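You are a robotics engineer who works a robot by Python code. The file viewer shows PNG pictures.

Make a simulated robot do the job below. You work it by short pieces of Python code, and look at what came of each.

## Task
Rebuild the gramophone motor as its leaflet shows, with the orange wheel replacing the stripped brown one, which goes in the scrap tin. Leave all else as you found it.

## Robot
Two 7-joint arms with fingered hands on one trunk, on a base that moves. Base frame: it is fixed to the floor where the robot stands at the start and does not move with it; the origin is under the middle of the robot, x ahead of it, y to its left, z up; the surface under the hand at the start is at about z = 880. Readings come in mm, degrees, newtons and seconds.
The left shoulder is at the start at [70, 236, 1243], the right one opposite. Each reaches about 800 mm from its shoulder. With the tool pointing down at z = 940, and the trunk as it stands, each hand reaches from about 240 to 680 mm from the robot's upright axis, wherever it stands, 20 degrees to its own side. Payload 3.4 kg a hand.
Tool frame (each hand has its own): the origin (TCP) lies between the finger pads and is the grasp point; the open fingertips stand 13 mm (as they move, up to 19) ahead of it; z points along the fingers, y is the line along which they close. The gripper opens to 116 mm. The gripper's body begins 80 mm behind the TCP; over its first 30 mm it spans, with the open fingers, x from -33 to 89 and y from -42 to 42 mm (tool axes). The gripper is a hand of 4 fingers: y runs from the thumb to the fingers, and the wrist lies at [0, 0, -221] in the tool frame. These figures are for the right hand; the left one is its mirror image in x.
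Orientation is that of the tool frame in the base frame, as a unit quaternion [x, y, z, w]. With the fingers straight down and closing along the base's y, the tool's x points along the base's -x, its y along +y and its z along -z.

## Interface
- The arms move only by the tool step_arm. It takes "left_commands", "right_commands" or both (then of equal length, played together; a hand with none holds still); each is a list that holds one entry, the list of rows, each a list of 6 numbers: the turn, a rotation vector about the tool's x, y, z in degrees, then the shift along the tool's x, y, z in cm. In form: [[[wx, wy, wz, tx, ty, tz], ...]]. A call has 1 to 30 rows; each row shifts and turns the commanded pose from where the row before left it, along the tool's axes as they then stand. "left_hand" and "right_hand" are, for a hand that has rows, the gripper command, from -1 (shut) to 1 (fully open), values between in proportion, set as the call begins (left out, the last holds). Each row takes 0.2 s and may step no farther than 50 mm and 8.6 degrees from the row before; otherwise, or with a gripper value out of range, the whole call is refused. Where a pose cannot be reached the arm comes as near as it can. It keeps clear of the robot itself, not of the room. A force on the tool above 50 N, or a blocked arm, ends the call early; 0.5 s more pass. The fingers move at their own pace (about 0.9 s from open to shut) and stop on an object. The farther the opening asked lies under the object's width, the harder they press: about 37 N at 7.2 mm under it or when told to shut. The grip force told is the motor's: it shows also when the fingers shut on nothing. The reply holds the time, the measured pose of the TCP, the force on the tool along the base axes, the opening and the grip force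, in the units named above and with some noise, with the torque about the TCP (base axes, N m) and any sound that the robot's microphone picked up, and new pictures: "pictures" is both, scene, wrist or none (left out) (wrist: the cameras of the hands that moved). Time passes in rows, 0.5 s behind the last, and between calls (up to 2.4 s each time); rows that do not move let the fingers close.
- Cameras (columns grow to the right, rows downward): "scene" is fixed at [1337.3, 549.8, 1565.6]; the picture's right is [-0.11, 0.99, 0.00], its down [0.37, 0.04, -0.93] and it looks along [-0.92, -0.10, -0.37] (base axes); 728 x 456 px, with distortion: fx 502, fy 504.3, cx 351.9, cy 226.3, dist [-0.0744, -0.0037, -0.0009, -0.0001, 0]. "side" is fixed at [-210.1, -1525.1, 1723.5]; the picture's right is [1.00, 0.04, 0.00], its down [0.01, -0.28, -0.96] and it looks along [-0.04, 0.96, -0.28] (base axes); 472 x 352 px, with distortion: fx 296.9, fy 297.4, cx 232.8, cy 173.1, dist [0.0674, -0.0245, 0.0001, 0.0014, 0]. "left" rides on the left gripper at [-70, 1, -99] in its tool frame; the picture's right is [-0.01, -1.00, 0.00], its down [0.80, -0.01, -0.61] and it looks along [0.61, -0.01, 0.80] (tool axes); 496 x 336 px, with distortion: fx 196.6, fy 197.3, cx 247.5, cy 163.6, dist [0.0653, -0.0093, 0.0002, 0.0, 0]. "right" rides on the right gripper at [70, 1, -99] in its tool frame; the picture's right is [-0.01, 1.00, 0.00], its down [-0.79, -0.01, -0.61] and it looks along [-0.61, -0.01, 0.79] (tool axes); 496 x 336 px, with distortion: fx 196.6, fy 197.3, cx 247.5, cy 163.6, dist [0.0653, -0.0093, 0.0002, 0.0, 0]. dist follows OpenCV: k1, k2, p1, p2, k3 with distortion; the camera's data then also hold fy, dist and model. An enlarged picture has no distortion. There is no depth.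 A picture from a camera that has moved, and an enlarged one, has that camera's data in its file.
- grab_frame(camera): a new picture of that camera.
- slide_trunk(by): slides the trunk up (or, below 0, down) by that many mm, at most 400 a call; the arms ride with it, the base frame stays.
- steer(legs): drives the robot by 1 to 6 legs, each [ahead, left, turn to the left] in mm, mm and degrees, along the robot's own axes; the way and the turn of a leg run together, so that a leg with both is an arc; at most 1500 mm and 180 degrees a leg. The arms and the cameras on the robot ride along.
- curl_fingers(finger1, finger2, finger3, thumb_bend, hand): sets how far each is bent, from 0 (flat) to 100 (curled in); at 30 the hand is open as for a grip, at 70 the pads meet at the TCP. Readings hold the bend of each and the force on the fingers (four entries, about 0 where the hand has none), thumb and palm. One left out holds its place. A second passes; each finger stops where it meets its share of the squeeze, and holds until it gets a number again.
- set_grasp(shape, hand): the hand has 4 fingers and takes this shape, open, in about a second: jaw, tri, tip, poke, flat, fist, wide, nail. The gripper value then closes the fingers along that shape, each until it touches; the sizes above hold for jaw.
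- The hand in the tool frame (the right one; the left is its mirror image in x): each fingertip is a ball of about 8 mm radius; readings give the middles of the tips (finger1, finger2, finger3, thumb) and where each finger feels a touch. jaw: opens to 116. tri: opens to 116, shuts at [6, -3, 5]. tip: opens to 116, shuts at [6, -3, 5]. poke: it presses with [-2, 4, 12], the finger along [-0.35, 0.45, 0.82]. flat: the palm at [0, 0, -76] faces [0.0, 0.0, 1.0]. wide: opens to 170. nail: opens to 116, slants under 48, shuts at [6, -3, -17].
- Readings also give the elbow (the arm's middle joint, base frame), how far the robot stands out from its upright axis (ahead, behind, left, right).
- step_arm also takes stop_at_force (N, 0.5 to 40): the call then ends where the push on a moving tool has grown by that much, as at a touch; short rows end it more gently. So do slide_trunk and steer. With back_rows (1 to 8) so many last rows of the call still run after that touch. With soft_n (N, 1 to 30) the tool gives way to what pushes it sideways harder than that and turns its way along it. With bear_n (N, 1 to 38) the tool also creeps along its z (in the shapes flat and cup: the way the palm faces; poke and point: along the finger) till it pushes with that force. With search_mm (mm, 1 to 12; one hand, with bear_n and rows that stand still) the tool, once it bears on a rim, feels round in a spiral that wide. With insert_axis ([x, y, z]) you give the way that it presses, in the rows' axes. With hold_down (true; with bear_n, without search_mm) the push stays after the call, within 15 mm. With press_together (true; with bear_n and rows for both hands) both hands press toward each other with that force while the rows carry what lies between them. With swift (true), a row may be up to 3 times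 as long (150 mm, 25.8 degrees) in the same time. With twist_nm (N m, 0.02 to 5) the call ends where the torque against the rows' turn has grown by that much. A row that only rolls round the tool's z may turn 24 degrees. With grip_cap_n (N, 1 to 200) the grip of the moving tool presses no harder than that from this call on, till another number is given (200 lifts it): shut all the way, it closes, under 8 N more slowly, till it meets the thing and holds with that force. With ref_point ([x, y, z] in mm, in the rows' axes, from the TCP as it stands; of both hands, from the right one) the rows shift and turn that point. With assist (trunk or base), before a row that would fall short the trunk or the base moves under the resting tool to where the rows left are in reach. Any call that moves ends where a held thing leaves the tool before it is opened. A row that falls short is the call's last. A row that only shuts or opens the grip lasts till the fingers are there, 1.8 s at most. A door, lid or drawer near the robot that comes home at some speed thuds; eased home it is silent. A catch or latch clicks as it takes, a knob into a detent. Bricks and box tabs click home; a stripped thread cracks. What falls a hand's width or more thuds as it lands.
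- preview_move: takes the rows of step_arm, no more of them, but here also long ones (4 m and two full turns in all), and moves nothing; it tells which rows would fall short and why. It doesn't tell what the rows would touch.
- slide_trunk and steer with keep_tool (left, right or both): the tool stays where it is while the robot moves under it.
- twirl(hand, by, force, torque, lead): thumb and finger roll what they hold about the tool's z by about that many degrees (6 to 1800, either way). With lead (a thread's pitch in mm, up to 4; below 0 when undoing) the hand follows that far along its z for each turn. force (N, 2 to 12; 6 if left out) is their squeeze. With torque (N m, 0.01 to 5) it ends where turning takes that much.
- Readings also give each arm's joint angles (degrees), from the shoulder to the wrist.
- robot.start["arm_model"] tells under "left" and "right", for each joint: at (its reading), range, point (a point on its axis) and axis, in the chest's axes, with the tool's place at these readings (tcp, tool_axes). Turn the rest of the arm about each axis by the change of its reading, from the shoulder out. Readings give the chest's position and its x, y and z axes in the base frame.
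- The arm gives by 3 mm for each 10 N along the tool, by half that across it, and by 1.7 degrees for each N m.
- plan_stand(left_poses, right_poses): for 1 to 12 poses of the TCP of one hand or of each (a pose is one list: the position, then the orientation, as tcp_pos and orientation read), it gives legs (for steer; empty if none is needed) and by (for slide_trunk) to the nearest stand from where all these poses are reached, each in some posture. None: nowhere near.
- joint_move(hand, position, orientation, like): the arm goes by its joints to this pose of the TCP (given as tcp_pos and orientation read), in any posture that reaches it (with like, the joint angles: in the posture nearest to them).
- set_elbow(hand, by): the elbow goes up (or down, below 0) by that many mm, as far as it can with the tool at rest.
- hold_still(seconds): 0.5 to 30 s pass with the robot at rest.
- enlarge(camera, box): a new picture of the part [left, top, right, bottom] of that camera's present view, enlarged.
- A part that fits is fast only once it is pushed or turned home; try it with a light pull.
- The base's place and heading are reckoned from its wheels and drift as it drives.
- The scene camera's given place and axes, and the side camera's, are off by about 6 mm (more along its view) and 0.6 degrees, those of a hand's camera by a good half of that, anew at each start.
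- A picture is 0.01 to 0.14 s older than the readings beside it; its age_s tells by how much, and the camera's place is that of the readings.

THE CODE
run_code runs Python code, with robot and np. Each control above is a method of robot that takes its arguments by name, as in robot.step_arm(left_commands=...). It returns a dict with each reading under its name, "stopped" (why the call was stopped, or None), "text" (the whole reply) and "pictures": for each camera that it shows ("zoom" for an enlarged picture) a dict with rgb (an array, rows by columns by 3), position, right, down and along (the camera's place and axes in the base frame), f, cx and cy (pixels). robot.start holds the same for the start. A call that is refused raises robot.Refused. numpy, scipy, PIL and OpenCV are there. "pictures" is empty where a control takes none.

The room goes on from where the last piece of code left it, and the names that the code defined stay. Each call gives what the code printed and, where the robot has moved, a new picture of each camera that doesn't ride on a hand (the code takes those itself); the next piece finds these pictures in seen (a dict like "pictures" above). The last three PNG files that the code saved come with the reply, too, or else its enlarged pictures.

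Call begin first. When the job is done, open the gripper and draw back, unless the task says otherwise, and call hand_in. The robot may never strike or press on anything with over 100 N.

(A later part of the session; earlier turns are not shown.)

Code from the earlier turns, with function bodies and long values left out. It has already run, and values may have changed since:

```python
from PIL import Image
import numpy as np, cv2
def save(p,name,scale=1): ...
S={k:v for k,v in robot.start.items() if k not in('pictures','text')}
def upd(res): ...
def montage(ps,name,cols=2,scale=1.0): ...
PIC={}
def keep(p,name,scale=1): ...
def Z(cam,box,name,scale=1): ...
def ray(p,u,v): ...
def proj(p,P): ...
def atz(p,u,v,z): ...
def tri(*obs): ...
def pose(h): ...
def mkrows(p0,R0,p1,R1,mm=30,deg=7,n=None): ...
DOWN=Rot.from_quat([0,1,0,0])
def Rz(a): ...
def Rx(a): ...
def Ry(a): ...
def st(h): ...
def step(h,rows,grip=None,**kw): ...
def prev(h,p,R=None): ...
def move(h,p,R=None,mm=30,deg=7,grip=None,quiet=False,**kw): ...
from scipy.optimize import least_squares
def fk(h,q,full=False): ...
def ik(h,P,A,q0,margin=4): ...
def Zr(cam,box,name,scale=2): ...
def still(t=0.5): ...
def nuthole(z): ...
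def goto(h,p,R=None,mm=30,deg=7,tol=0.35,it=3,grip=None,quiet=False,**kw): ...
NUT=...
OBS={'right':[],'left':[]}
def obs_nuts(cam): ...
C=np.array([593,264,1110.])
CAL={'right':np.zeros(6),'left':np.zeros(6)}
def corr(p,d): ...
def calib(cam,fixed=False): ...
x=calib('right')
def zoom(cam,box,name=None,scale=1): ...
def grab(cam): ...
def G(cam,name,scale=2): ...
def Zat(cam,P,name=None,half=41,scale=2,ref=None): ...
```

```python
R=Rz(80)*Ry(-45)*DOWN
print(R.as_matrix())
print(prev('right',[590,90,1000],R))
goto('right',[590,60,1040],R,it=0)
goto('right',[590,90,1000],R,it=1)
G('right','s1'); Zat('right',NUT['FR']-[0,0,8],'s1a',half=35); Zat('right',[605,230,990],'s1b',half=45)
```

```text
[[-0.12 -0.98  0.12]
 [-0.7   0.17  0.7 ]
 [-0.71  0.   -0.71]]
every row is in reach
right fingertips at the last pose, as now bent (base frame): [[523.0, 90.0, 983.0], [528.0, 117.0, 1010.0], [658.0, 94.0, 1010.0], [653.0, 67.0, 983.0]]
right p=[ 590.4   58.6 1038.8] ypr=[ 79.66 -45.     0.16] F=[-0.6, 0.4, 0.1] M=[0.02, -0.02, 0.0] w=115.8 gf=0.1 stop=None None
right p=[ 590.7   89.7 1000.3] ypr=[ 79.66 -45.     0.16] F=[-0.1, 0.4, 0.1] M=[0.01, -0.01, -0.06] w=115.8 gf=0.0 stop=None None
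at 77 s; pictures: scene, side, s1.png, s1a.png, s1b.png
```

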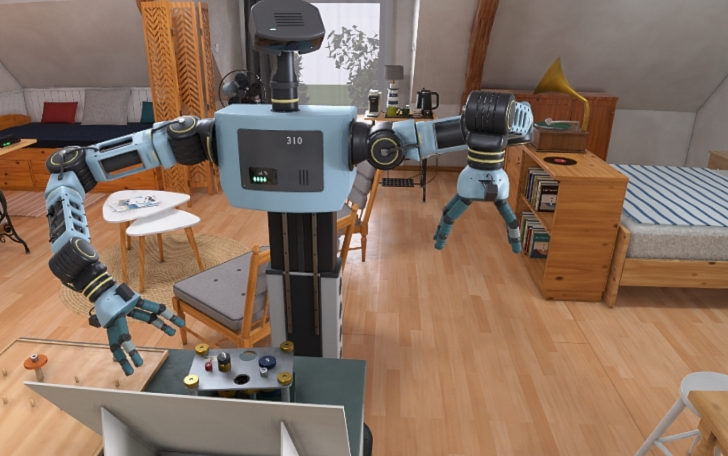

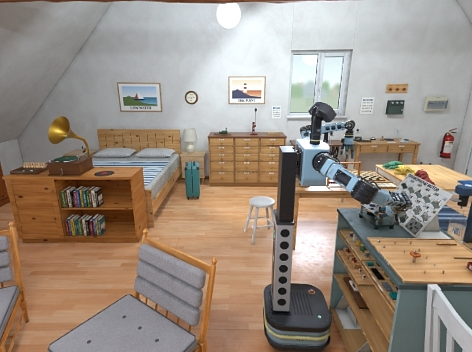

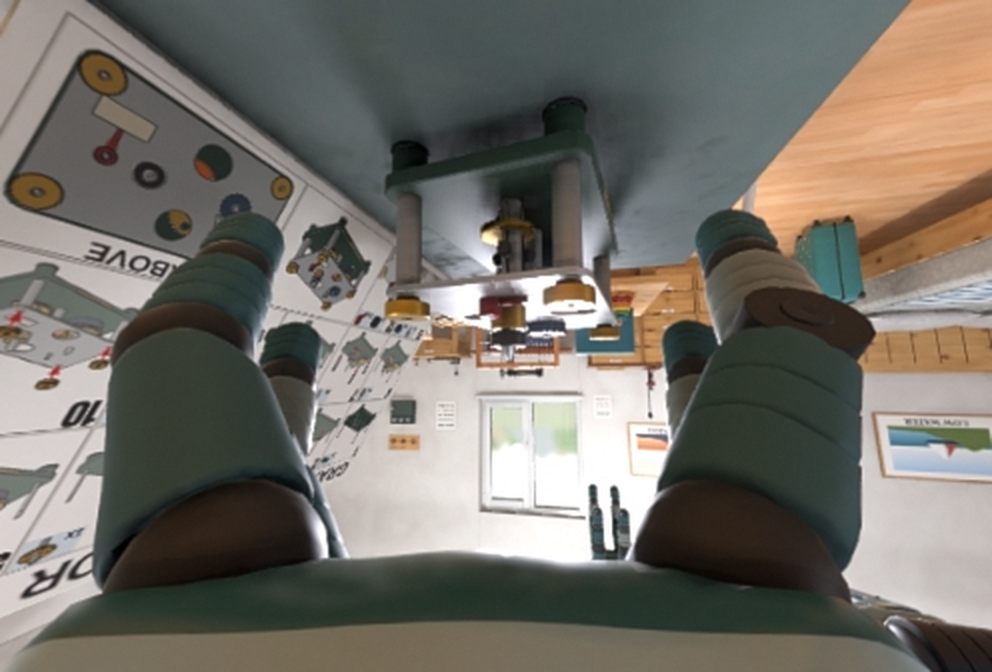

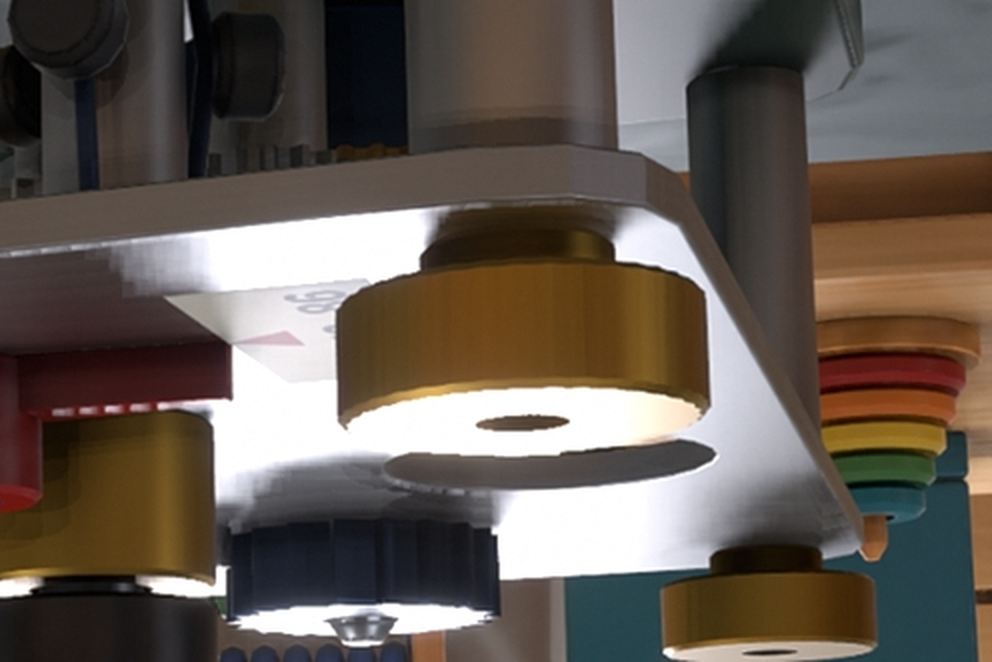

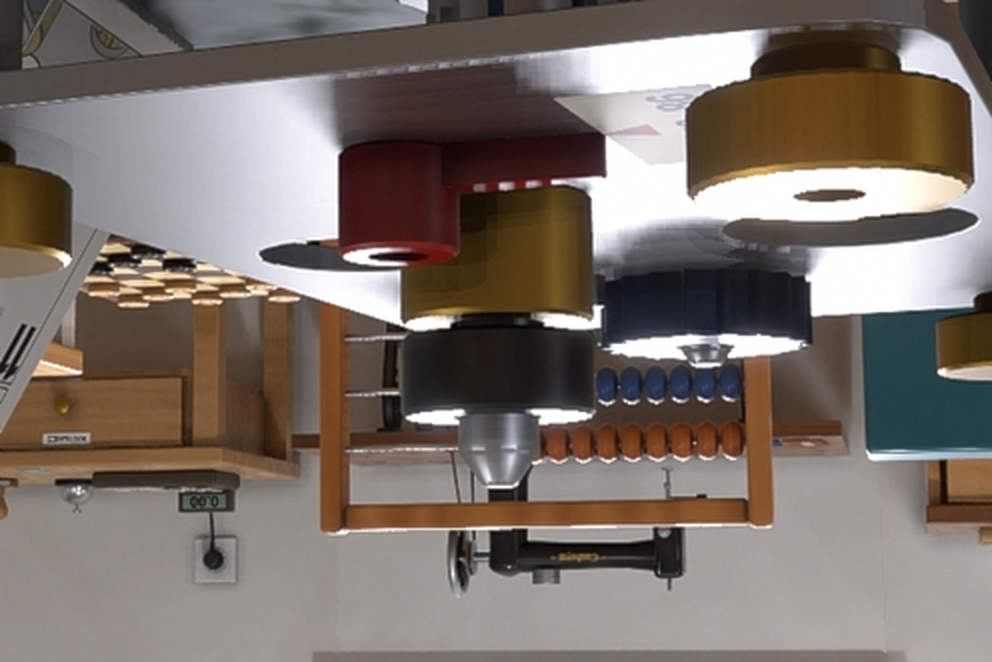

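```python
def onaxis(p,u,v,xy):
    o,d=ray(p,u,v);t=(np.array(xy[:2])-o[:2])@d[:2]/(d[:2]@d[:2]);X=o+t*d
    lat=np.cross(d[:2]/np.linalg.norm(d[:2]),np.array(xy[:2])-o[:2])
    return round(X[2],1),round(float(lat),1)
for uv in [(522,423),(337,428),(710,408),(337,305),(706,288),(420,262),(614,248)]: print('nut',uv,onaxis('s1a',*uv,NUT['FR']))
Zat('right',[605,230,940],'s1c',half=60)
goto('right',[590,60,1080],R,it=0)
goto('right',[600,230,1075],DOWN,it=1); Zat('right',[610,222,990],'t1',half=60)
goto('right',[590,310,1075],DOWN,it=1); Zat('right',[600,310,985],'t2',half=60)
```

```text
nut (522, 423) (np.float64(984.7), -1.5)
nut (337, 428) (np.float64(984.8), 11.8)
nut (710, 408) (np.float64(984.3), -14.7)
nut (337, 305) (np.float64(975.6), 11.6)
nut (706, 288) (np.float64(975.6), -14.7)
nut (420, 262) (np.float64(972.5), 5.5)
nut (614, 248) (np.float64(972.2), -8.4)
right p=[ 588.8   59.3 1080. ] ypr=[ 80.58 -45.01  -0.58] F=[0.3, 0.2, 0.0] M=[-0.01, 0.02, -0.03] w=115.8 gf=0.1 stop=None None
right p=[ 600.   230.2 1075.1] ypr=[-0.11  0.11 -0.23] F=[-0.3, 0.7, 0.4] M=[-0.03, -0.04, 0.03] w=115.8 gf=0.1 stop=None None
right p=[ 590.4  309.3 1076.3] ypr=[-0.12 -0.23  0.23] F=[0.5, 0.3, -0.7] M=[-0.01, -0.02, -0.02] w=115.8 gf=0.0 stop=None None
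at 87 s; pictures: scene, side, s1c.png, t1.png, t2.png
```

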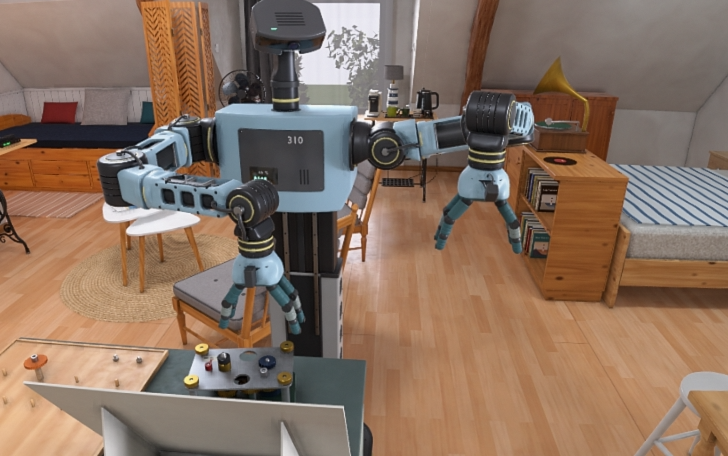

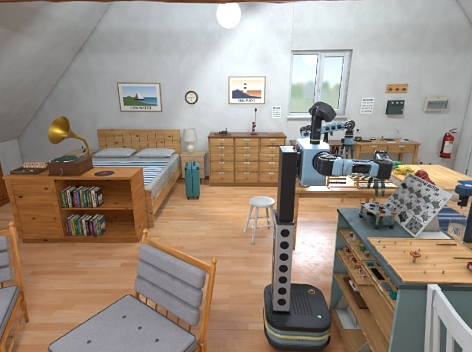

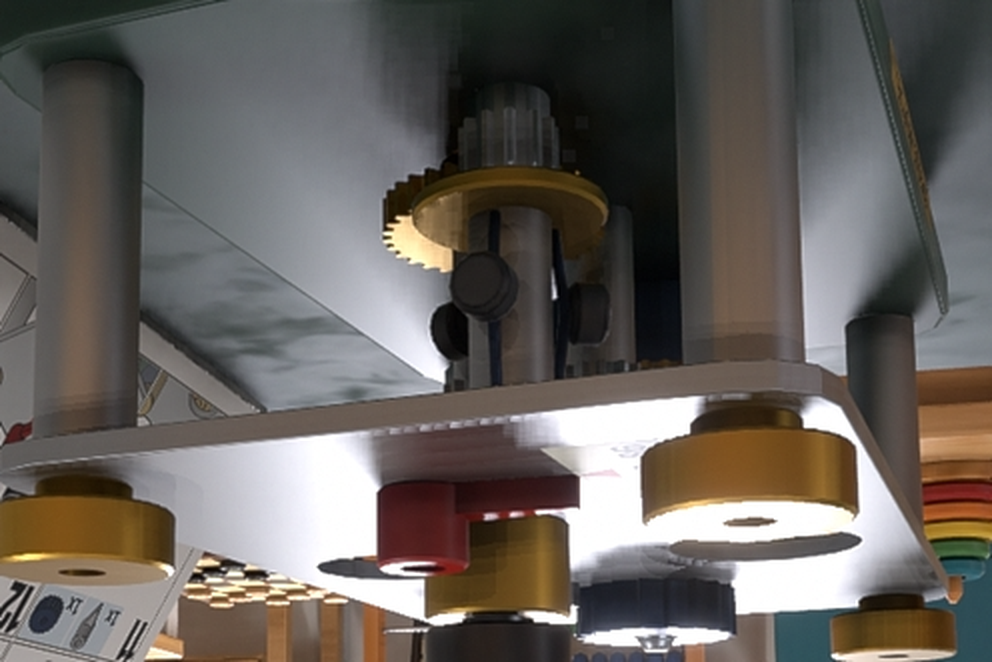

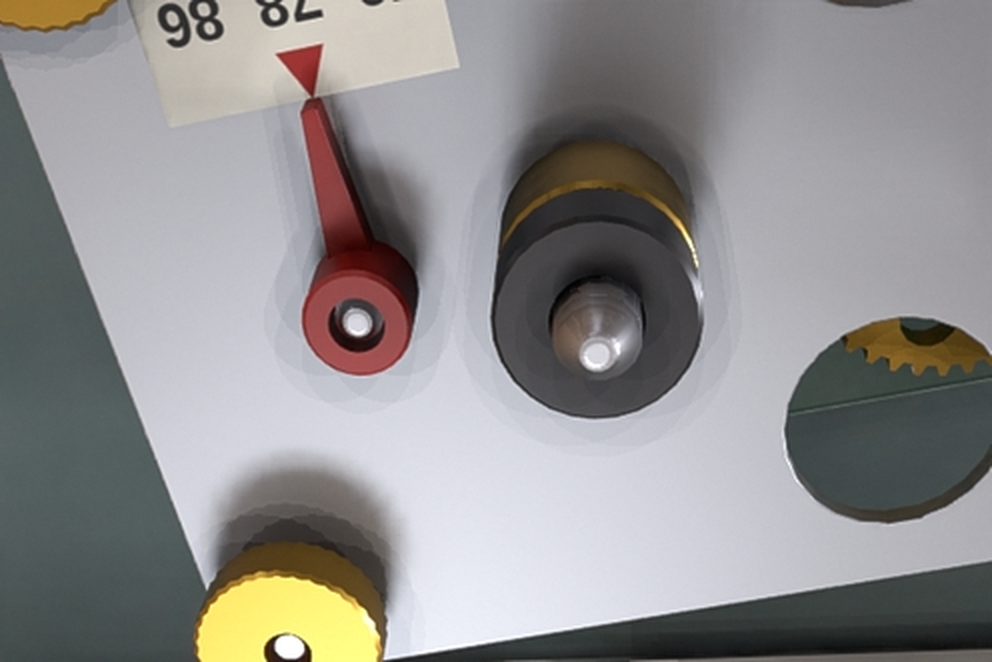

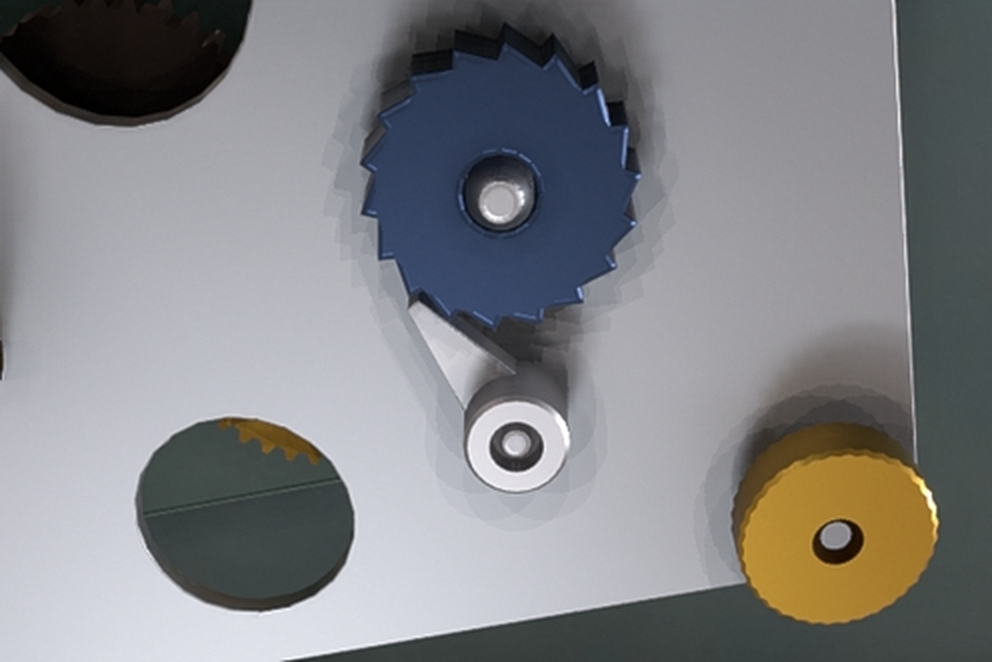

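```python
sp=tri(('t1',596,354),('s1b',501,486)); print('spindle tip',sp)
print('collar top',tri(('t1',596,317),('s1b',499,413)))
lv=tri(('t1',357,322),('s1b',399,257)); print('lever top',lv)
rt=tri(('t2',499,202),('s1b',706,364)); print('ratchet pin',rt)
print('ratchet top',tri(('t2',499,193),('s1b',707,348)))
for uv in [(402,319),(592,322),(402,338),(594,338),(402,412),(594,410),(592,192)]: print('boss',uv,onaxis('s1b',*uv,sp[0]))
for uv in [(340,152),(340,250),(458,252)]: print('lever',uv,onaxis('s1b',*uv,lv[0]))
for uv in [(604,283),(810,283),(604,346),(811,340)]: print('ratchet',uv,onaxis('s1b',*uv,rt[0]))
print('pawl',atz('t2',517,444,985), atz('t2',465,444,985), atz('t2',569,444,985),'tip',atz('t2',416,302,977))
print('nutBL',atz('t2',838,541,985.5),NUT['BL'])
print('lever tip',atz('t1',312,104,977),'bore',atz('t1',330,322,985),atz('t1',384,322,985))
print('ratchet bore',atz('t2',463,193,982),atz('t2',537,193,982))
print('collar bore',atz('t1',549,322,998),atz('t1',645,322,998))
print('plate under',onaxis('s1c',740,370,NUT['FR']),onaxis('s1c',40,75,NUT['BR']),onaxis('s1c',141,85,NUT['BR']))
```

```text
spindle tip (array([ 605.03,  233.66, 1008.47]), [0.15, 0.15])
collar top (array([604.96, 233.71, 999.35]), [0.15, 0.15])
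lever top (array([612.05, 204.96, 984.17]), [0.19, 0.19])
ratchet pin (array([583.82, 309.79, 985.79]), [0.85, 0.85])
ratchet top (array([583.62, 309.8 , 983.25]), [0.85, 0.85])
boss (402, 319) (np.float64(987.7), 12.1)
boss (592, 322) (np.float64(988.2), -11.5)
boss (402, 338) (np.float64(990.1), 12.1)
boss (594, 338) (np.float64(990.2), -11.7)
boss (402, 412) (np.float64(999.3), 12.0)
boss (594, 410) (np.float64(999.1), -11.6)
boss (592, 192) (np.float64(971.8), -11.7)
lever (340, 152) (np.float64(972.3), 6.8)
lever (340, 250) (np.float64(983.5), 6.8)
lever (458, 252) (np.float64(983.7), -6.4)
ratchet (604, 283) (np.float64(972.4), 15.0)
ratchet (810, 283) (np.float64(973.1), -17.2)
ratchet (604, 346) (np.float64(982.5), 15.1)
ratchet (811, 340) (np.float64(982.1), -17.1)
pawl [615.17 312.18 985.  ] [615.18 305.63 985.  ] [615.16 318.73 985.  ] tip [599.88 299.59 977.  ]
nutBL [628.68 354.35 985.5 ] [627.98 355.   985.86]
lever tip [588.34 200.7  977.  ] bore [611.53 201.84 985.  ] [611.49 208.36 985.  ]
ratchet bore [584.92 305.63 982.  ] [584.9  314.22 982.  ]
collar bore [605.97 228.47 998.  ] [605.9  239.26 998.  ]
plate under (np.float64(965.3), -0.8) (np.float64(910.1), 8.3) (np.float64(910.1), -6.7)
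at 87 s; pictures: none, as the robot has not moved
```

```python
goto('right',[570,120,1100],DOWN,it=0)
def grip(h,g,n=1,**kw):
    return step(h,[[0]*6]*n,g,**kw)
ims=[]
for shp in ['tri','nail','tip']:
    upd(robot.set_grasp(shape=shp,hand='right'))
    for g in [0,-0.3,-0.55,-0.78]:
        grip('right',g,3); print(shp,g,S['right_grip_width'],S['right_fingertips'],S['right_bend'])
        if g==-0.55:
            ims.append(grab('right')); ims.append(Image.fromarray(Zat('scene',pose('right')[0]+[0,0,30],half=60)['rgb']).resize((496,311)))
montage(ims,'m.png')
```

```text
right p=[ 571.3  117.5 1100.5] ypr=[-0.11  0.    0.  ] F=[0.5, 0.3, -0.1] M=[-0.03, -0.02, 0.0] w=115.8 gf=0.0 stop=None None
tri 0 57.2 [[18.8, 35.7, 5.1], [-19.4, 36.4, 5.2], [-19.1, -36.6, 5.3], [18.3, -37.0, 4.4]] [51.0, 51.0, 50.0, 50.0]
tri -0.3 39.5 [[19.6, 27.5, 3.9], [-19.3, 28.0, 4.0], [-19.3, -27.4, 4.2], [18.9, -28.1, 4.8]] [56.0, 56.0, 56.0, 57.0]
tri -0.55 26.9 [[19.4, 20.5, 3.9], [-17.8, 21.5, 4.8], [-19.3, -21.0, 4.3], [18.8, -21.7, 3.3]] [61.0, 61.0, 61.0, 61.0]
tri -0.78 12.7 [[19.2, 14.0, 5.7], [-19.3, 13.3, 4.7], [-19.0, -14.2, 4.8], [19.0, -14.8, 3.8]] [66.0, 66.0, 66.0, 65.0]
nail 0 58.3 [[19.4, 35.9, -6.7], [-19.2, 35.8, -7.7], [-18.9, -35.9, -7.3], [19.4, -36.9, -6.3]] [51.0, 51.0, 51.0, 48.0]
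nail -0.3 40.0 [[19.1, 26.6, -16.1], [-19.2, 26.2, -15.8], [-18.0, -25.2, -16.5], [18.9, -26.1, -14.9]] [61.0, 61.0, 61.0, 48.0]
nail -0.55 25.2 [[18.5, 20.7, -18.8], [-18.3, 20.7, -18.2], [-19.1, -19.3, -17.3], [18.2, -20.7, -16.5]] [66.0, 66.0, 66.0, 48.0]
nail -0.78 13.2 [[19.5, 14.1, -18.0], [-19.3, 14.0, -17.5], [-18.7, -13.7, -17.3], [19.6, -14.4, -16.3]] [72.0, 72.0, 71.0, 48.0]
tip 0 57.6 [[19.3, 36.9, 5.1], [-19.1, 36.8, 4.9], [-19.2, -35.6, 5.1], [19.4, -37.9, 4.4]] [50.0, 50.0, 50.0, 50.0]
tip -0.3 39.6 [[19.1, 28.3, 4.8], [-19.4, 27.5, 5.1], [-18.4, -28.5, 3.3], [18.9, -28.7, 5.7]] [56.0, 56.0, 56.0, 57.0]
tip -0.55 26.9 [[19.4, 20.8, 4.3], [-19.8, 20.9, 4.1], [-19.5, -20.8, 3.7], [19.0, -20.8, 4.1]] [62.0, 61.0, 61.0, 61.0]
tip -0.78 12.5 [[18.9, 13.9, 5.9], [-19.3, 14.4, 5.4], [-18.8, -13.8, 4.9], [19.0, -14.0, 5.5]] [66.0, 66.0, 66.0, 66.0]
at 110 s; pictures: scene, side, m.png
```

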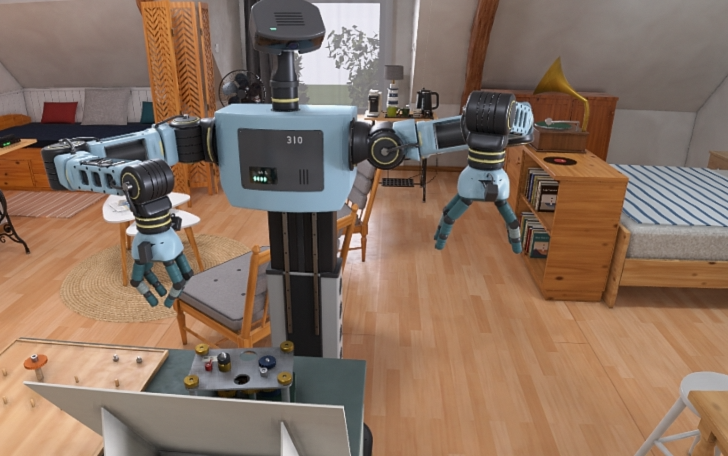

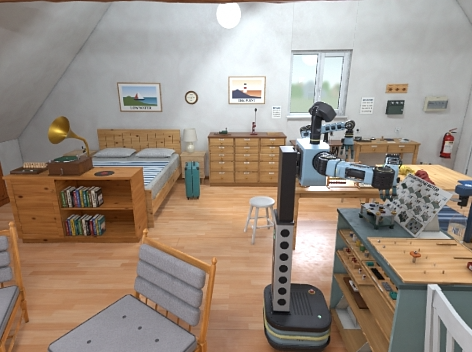

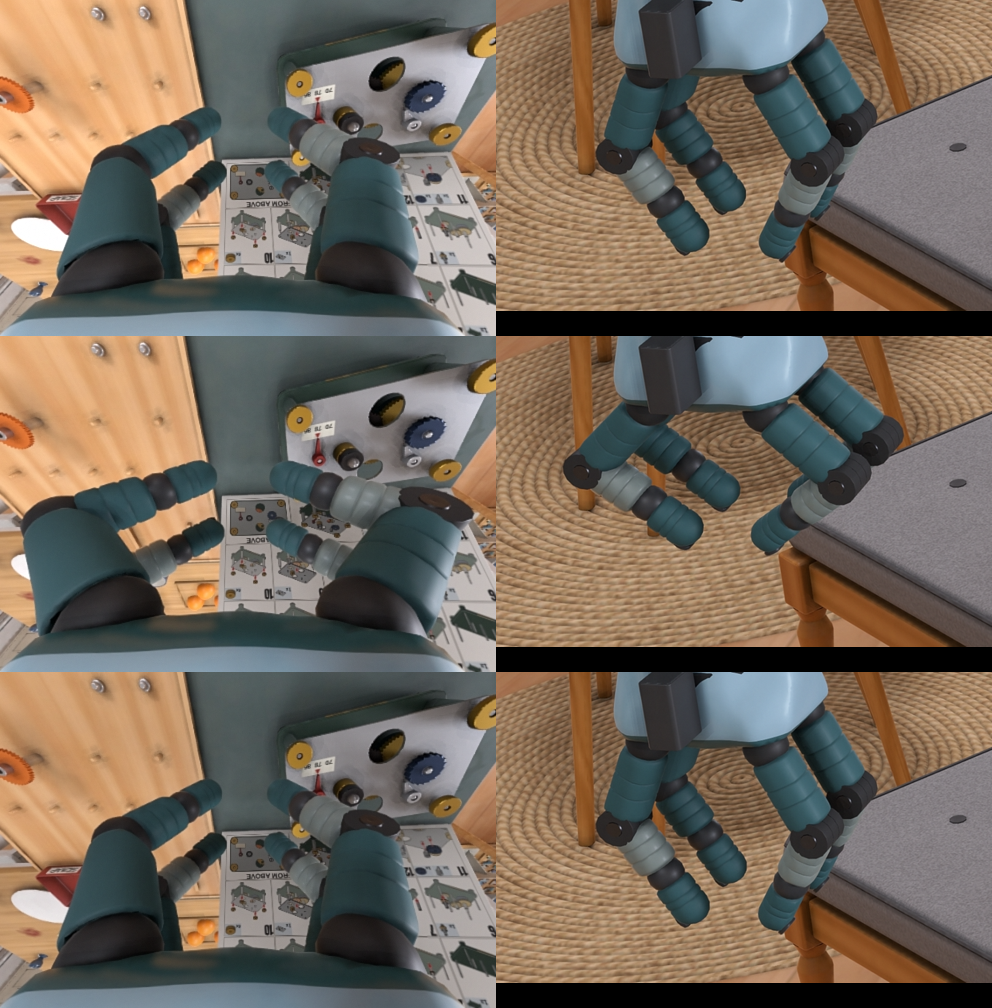

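```python
from PIL import ImageDraw
def gv(w): return w/58.0-1
def tcp_for(h,P,R):
    # TCP so that the camera-side pair of ball centres straddles P
    return np.array(P,float)-R.apply([19 if h=='right' else -19,0,5])
def pinch(h):
    p,R=pose(h); return p+R.apply([19 if h=='right' else -19,0,5])
def circ(P,r,n=48):
    a=np.linspace(0,2*np.pi,n+1); return [np.array(P,float)+[r*np.cos(t),r*np.sin(t),0] for t in a]
def overlay(name,curves=(),balls=(),pts=()):
    p=PIC[name]; im=Image.open(name+'.png').convert('RGB'); d=ImageDraw.Draw(im)
    for c in curves: d.line([tuple(proj(p,X)) for X in c],fill=(0,255,0),width=1)
    for B in balls:
        v=B-p['position'];L=np.linalg.norm(v);v/=L;e1=np.cross(v,[0,0.3,1]);e1/=np.linalg.norm(e1);e2=np.cross(v,e1)
        d.line([tuple(proj(p,B+8*(e1*np.cos(t)+e2*np.sin(t)))) for t in np.linspace(0,2*np.pi,40)],fill=(255,0,255),width=1)
    for X in pts:
        u,v=proj(p,X); d.line([u-7,v,u+7,v],fill=(255,0,0)); d.line([u,v-7,u,v+7],fill=(255,0,0))
    im.save(name+'.png')
def tips(h):
    p,R=pose(h); return [p+R.apply(t) for t in S[h+'_fingertips']]
COL=np.array([605.0,233.7,995.3])
grip('right',gv(36),3)
R0=Rz(0)*DOWN
goto('right',tcp_for('right',COL+[0,0,60],R0),R0,it=0)
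goto('right',tcp_for('right',COL+[0,0,25],R0),R0)
Zat('right',COL+[0,0,12],'a',half=80); overlay('a',[circ([605,233.7,999.3],12)],tips('right'),[[605,233.7,1008.5]])
print(S['right_fingertips'])
```

```text
right p=[ 625.6  234.3 1061. ] ypr=[ 0.46 -0.11 -0.23] F=[0.4, -0.2, -0.2] M=[0.0, 0.01, 0.01] w=35.7 gf=0.0 stop=None None
right p=[ 622.1  234.4 1025. ] ypr=[-0.11  0.11  0.11] F=[-0.8, -0.3, 0.4] M=[-0.02, 0.01, -0.02] w=35.7 gf=0.1 stop=None None
[[19.1, 25.8, 5.4], [-19.1, 26.1, 5.2], [-19.3, -26.2, 5.1], [19.3, -26.3, 6.0]]
at 118 s; pictures: scene, side, a.png
```

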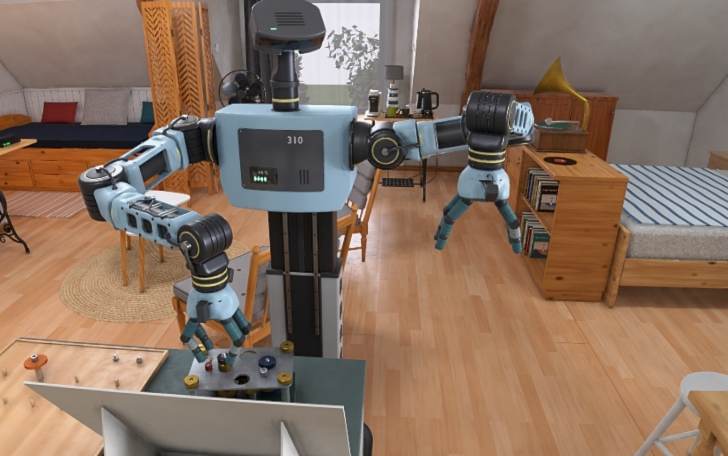

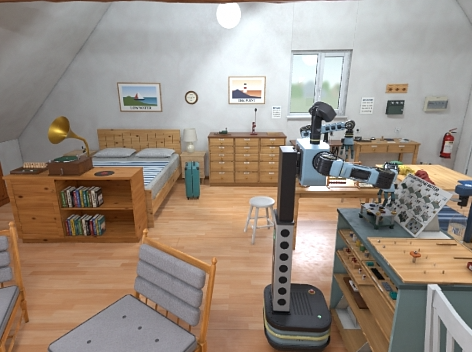

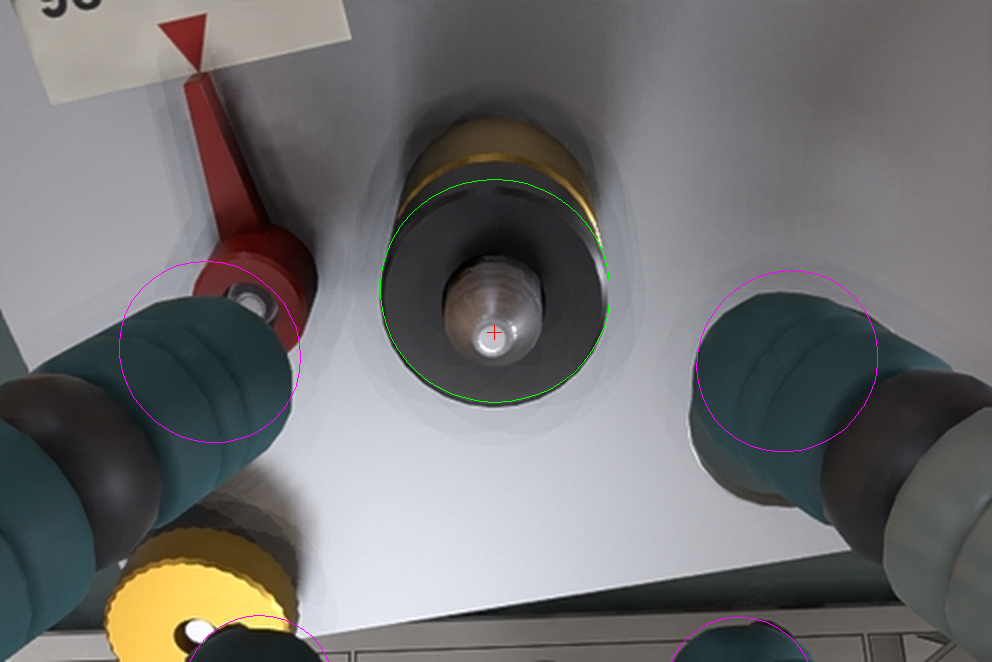

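```python
def fing(h): return f"ff={S[h+'_finger forces']} tips={S[h+'_fingertips']}"
goto('right',tcp_for('right',COL+[0,0,8],R0),R0,mm=6,it=2)
res=move('right',tcp_for('right',COL,R0),R0,mm=3,stop_at_force=4)
still(); print(st('right'))
res=grip('right',gv(12),4,grip_cap_n=8); print(st('right')); print(fing('right')); print(res['text'])
Zat('right',COL,'a',half=80); overlay('a',[circ([605,233.7,999.3],12)],tips('right'),[[605,233.7,1008.5]])
Zat('scene',COL+[15,0,10],'b',half=40,scale=1.3)
```

```text
right p=[ 623.8  235.8 1007.9] ypr=[-0.11  0.11  0.11] F=[-1.0, 0.0, -0.2] M=[-0.01, -0.02, 0.0] w=35.7 gf=0.0 stop=None None
right p=[ 624.3  231.5 1000.3] ypr=[ 0.34  0.   -0.57] F=[1.1, 0.7, -0.1] M=[0.01, 0.03, 0.03] w=35.7 gf=0.0 stop=None
right p=[ 624.5  231.6 1000.6] ypr=[ 0.34  0.   -0.57] F=[-0.1, -0.7, -0.2] M=[0.04, -0.03, -0.01] w=35.7 gf=0.1 stop=None
right p=[ 624.6  231.9 1000.3] ypr=[ 0.34  0.   -0.57] F=[0.2, 1.1, -0.5] M=[-0.01, -0.03, -0.04] w=16.6 gf=7.4 stop=None
ff=[7.7, 0.0, 0.0, 0.0, 6.9, 0.1] tips=[[19.3, 18.2, 3.2], [-18.2, 5.9, 0.7], [-19.2, -6.4, 1.4], [19.0, -16.5, 3.8]]
clock: 125.2
left_tcp_pos: [515.1, 685.2, 1217.4]
left_orientation: [-0.002, 1.0, -0.001, -0.001]
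left_contact_force: [-0.7, 0.0, -0.2]
left_mean force: [0.24, 0.22, 0.09]
left_moment: [0.0, 0.03, -0.03]
left_grip_width: 115.8
left_grip_force: 0.1
left_shape: jaw
left_bend: [30.0, 30.0, 30.0, 30.0]
left_finger forces: [0.0, 0.0, 0.1, 0.0, 0.0, 0.1]
left_fingertips: [[-19.6, 66.3, 5.3], [19.7, 66.2, 5.0], [19.5, -65.9, 4.7], [-18.3, -65.3, 4.6]]
left_joint angles: [-0.9, 102.0, 18.6, 108.9, -72.6, 102.4, -67.1]
left_elbow: [229.6, 770.4, 1366.8]
right_tcp_pos: [624.6, 231.9, 1000.3]
right_orientation: [-0.003, 1.0, -0.005, 0.0]
right_contact_force: [0.2, 1.1, -0.5]
right_mean force: [-0.09, 0.36, -0.05]
right_moment: [-0.01, -0.03, -0.04]
right_grip_width: 16.6
right_grip_force: 7.4
right_shape: tip
right_bend: [63.0, 72.0, 71.0, 64.0]
right_finger forces: [7.7, 0.0, 0.0, 0.0, 6.9, 0.1]
right_fingertips: [[19.3, 18.2, 3.2], [-18.2, 5.9, 0.7], [-19.2, -6.4, 1.4], [19.0, -16.5, 3.8]]
right_touch: [[18.4, 13.6, 5.0], -, -, [18.1, -9.7, 4.3]]
right_joint angles: [78.5, 19.3, -88.9, 83.5, 79.3, -86.5, -25.7]
right_elbow: [469.2, -25.3, 1251.6]
right joints allow a turn about the tool's z of: [200.0, -140.0]
trunk travel left (down, up): [-810.0, 130.0]
robot x, y, heading: [135.8, 267.2, 0.1]
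stands out: [539.0, 263.0, 571.0, 360.0]
chest position: [137.5, 272.1, 1302.3]
chest axes: [[1.0, 0.004, -0.0026], [-0.004, 1.0, -0.0015], [0.0026, 0.0015, 1.0]]
at 125 s; pictures: scene, side, a.png, b.png
```

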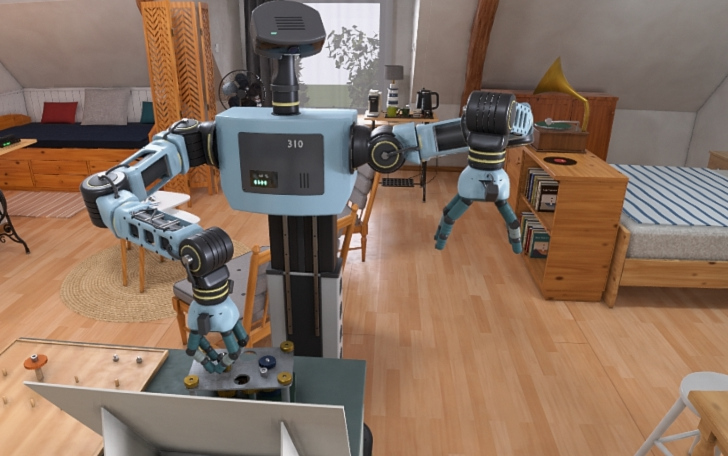

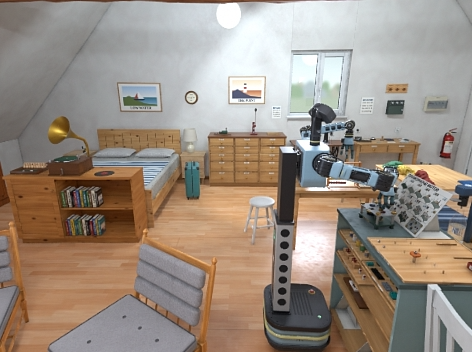

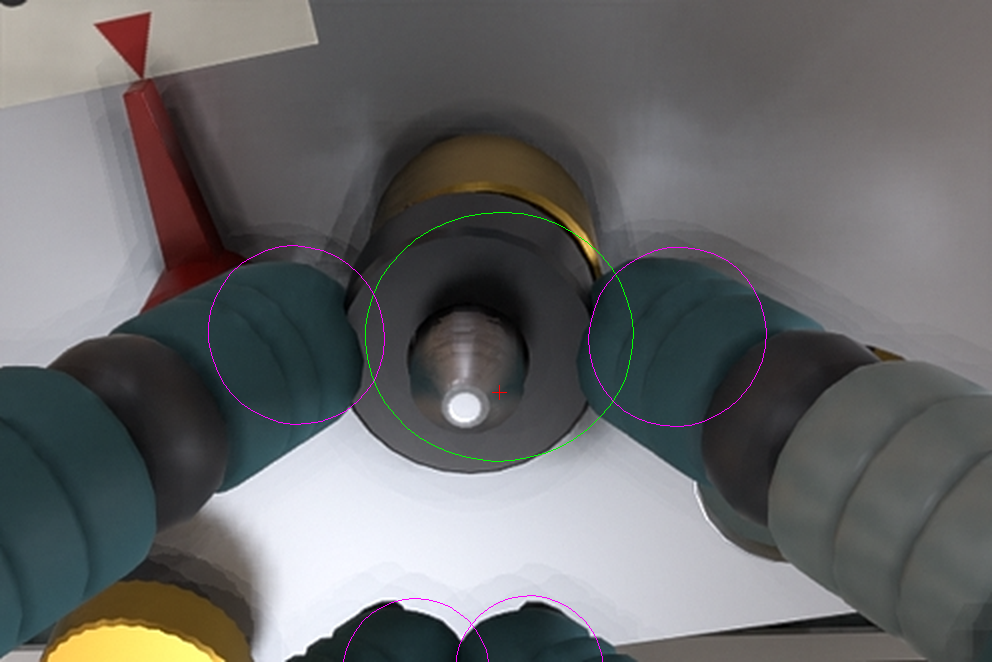

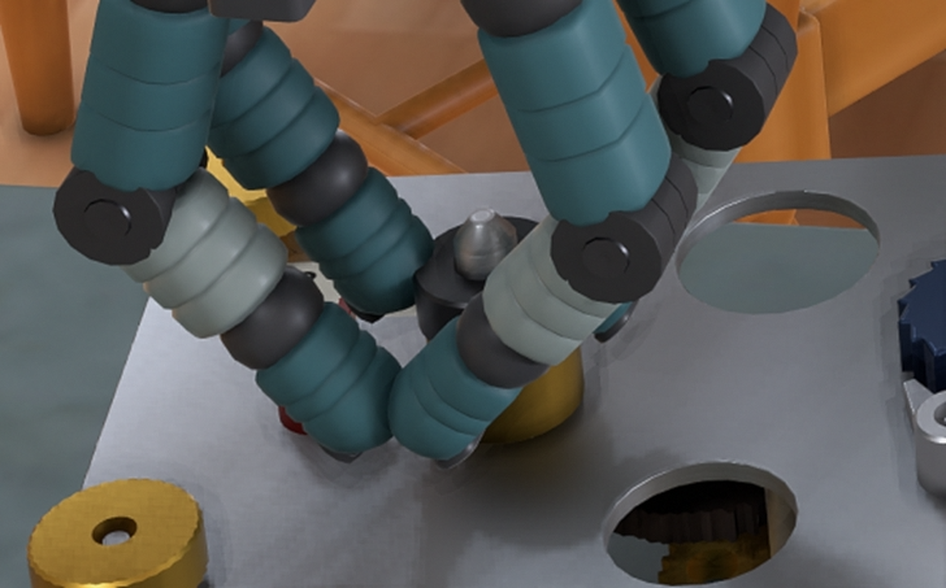

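```python
def rel(h,d,mm=3,grip=None,tail=0,**kw):
    # shift by d (base axes) from the commanded pose, no turn
    d=np.array(d,float);n=max(1,int(np.ceil(np.linalg.norm(d)/mm)));R=pose(h)[1]
    rows=[[0,0,0,*map(float,R.inv().apply(d/n)/10)]]*n+[[0]*6]*tail
    for i in range(0,len(rows),30):
        res=step(h,rows[i:i+30],grip,**kw)
        if res['stopped']: break
    return res
res=rel('right',[0,0,6],mm=1.5,tail=3,stop_at_force=5); print(st('right'),S.get('right_mean force')); print(fing('right'))
if not res['stopped']:
    res=rel('right',[0,0,24],mm=3,tail=3,stop_at_force=5); print(st('right'),S.get('right_mean force')); print(fing('right'))
Zat('right',pinch('right'),'a',half=80)
Zat('scene',COL+[15,0,20],'b',half=40,scale=1.3)
Zat('side',COL+[15,0,20],'c',half=25,scale=1.5)
```

```text
right p=[ 624.1  232.4 1002. ] ypr=[ 0.34 -0.11 -0.57] F=[0.6, 0.1, -2.3] M=[-0.04, -0.09, -0.04] w=16.7 gf=8.3 stop=stopped in row 5 (right hand): the force on the tool changed by as much as was asked; the commanded pose now lies on the row's line, as far along as the tool got [-0.09, 0.36, -0.05]
ff=[6.9, 0.0, 0.1, 0.0, 6.6, 0.0] tips=[[19.6, 18.1, 4.9], [-18.2, 5.9, 0.7], [-19.2, -6.4, 1.4], [19.0, -16.5, 3.8]]
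at 127 s; pictures: scene, side, a.png, b.png, c.png
```

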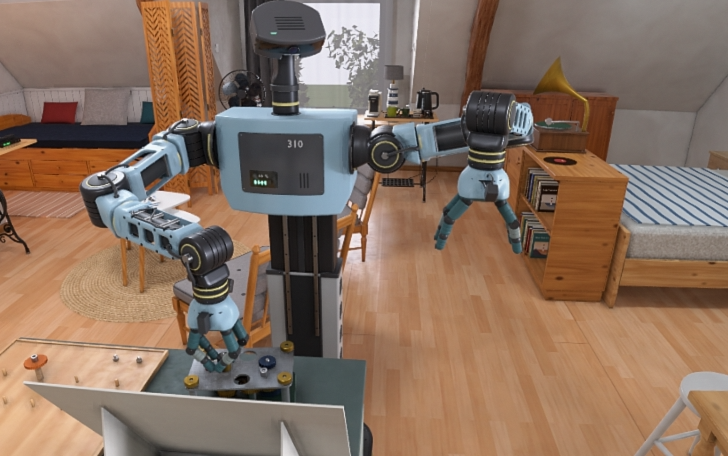

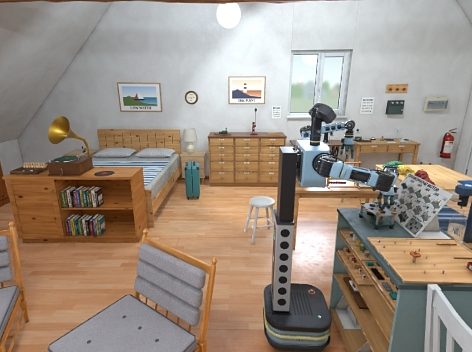

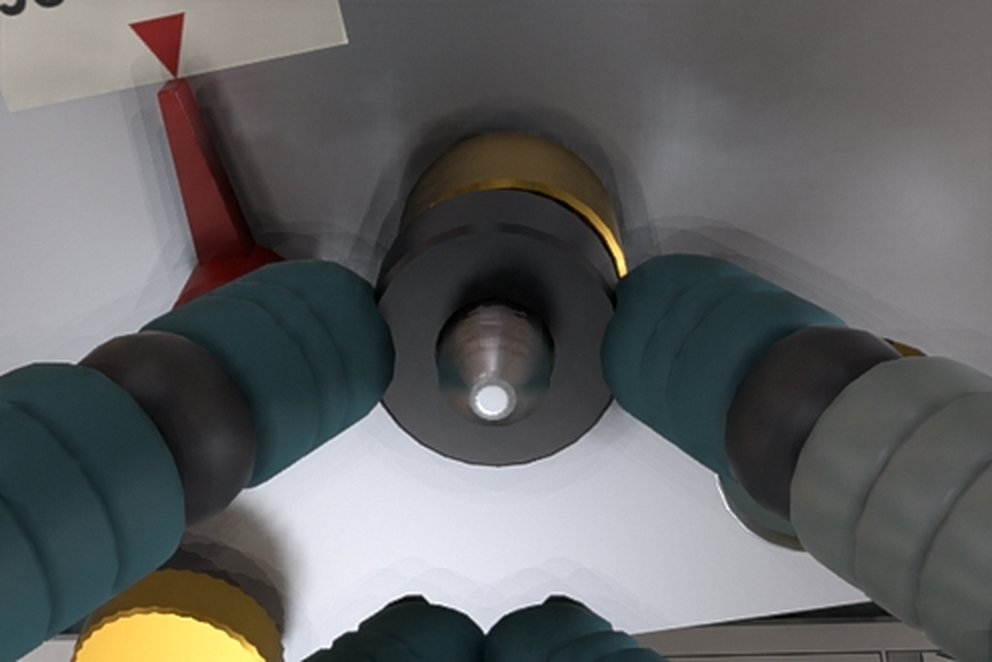

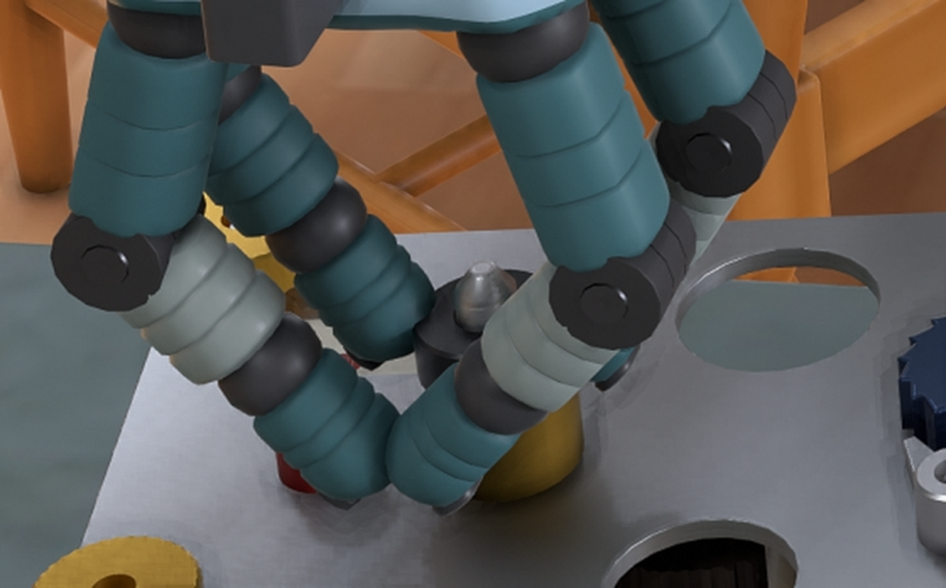

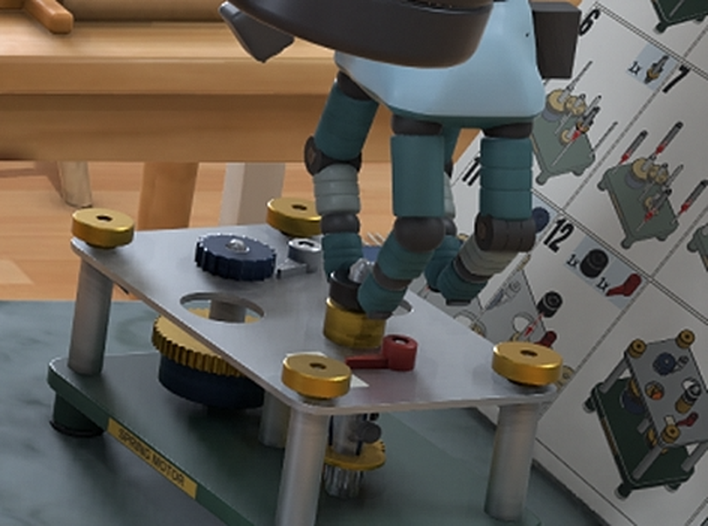

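```python
res=grip('right',gv(8),3,grip_cap_n=18); print(st('right')); print(fing('right'))
for i in range(6):
    res=rel('right',[0,0,1.0],mm=0.5,tail=3,stop_at_force=8); print(st('right'),S.get('right_mean force'), [l for l in res['text'].split('\n') if 'sound' in l or 'heard' in l])
    if res['stopped'] or S['right_mean force'][2]<-12: break
print(fing('right'))
Zat('right',pinch('right'),'a',half=80)
Zat('scene',COL+[15,0,20],'b',half=40,scale=1.3)
Zat('side',COL+[15,0,20],'c',half=25,scale=1.5)
```

```text
right p=[ 624.3  232.6 1001.8] ypr=[ 0.34  0.   -0.57] F=[-0.3, 1.5, -2.4] M=[-0.01, 0.0, -0.03] w=15.4 gf=17.6 stop=None
ff=[16.5, 0.0, 0.1, 0.1, 15.8, 0.1] tips=[[19.3, 16.7, 4.7], [-18.4, 4.8, 0.4], [-19.4, -5.7, 0.8], [19.5, -15.1, 4.2]]
right p=[ 624.3  232.7 1002.5] ypr=[ 0.34 -0.11 -0.57] F=[-0.3, -0.5, -3.1] M=[0.0, -0.04, 0.03] w=15.3 gf=17.8 stop=None [0.05, 0.44, -3.45] []
right p=[ 624.   232.7 1002.9] ypr=[ 0.34 -0.11 -0.57] F=[0.6, 0.1, -6.5] M=[0.05, -0.1, 0.0] w=15.3 gf=18.1 stop=None [0.47, 0.39, -6.27] []
right p=[ 624.2  232.9 1006.9] ypr=[ 0.34  0.   -0.57] F=[0.4, -0.9, -0.6] M=[0.01, -0.01, 0.04] w=15.4 gf=17.8 stop=None [-0.21, 0.23, -0.47] ['heard: pop']
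right p=[ 623.9  232.9 1006.9] ypr=[ 0.34  0.   -0.57] F=[-0.6, -0.4, -0.3] M=[0.0, 0.0, -0.02] w=15.4 gf=18.2 stop=None [0.12, -0.32, -0.49] []
right p=[ 624.9  232.2 1008.4] ypr=[ 0.34  0.   -0.57] F=[0.2, 0.6, -1.1] M=[-0.02, 0.0, -0.03] w=15.4 gf=17.7 stop=None [-0.04, 0.54, -0.11] []
right p=[ 623.7  232.  1009.2] ypr=[ 0.34  0.   -0.57] F=[-0.1, 0.2, 1.1] M=[0.04, -0.01, -0.02] w=15.4 gf=18.3 stop=None [-0.17, 0.22, -0.54] []
ff=[16.8, 0.0, 0.0, 0.1, 16.8, 0.0] tips=[[19.1, 17.6, 4.3], [-18.4, 4.8, 0.4], [-19.4, -5.7, 0.8], [18.3, -14.4, 3.3]]
at 135 s; pictures: scene, side, a.png, b.png, c.png
```

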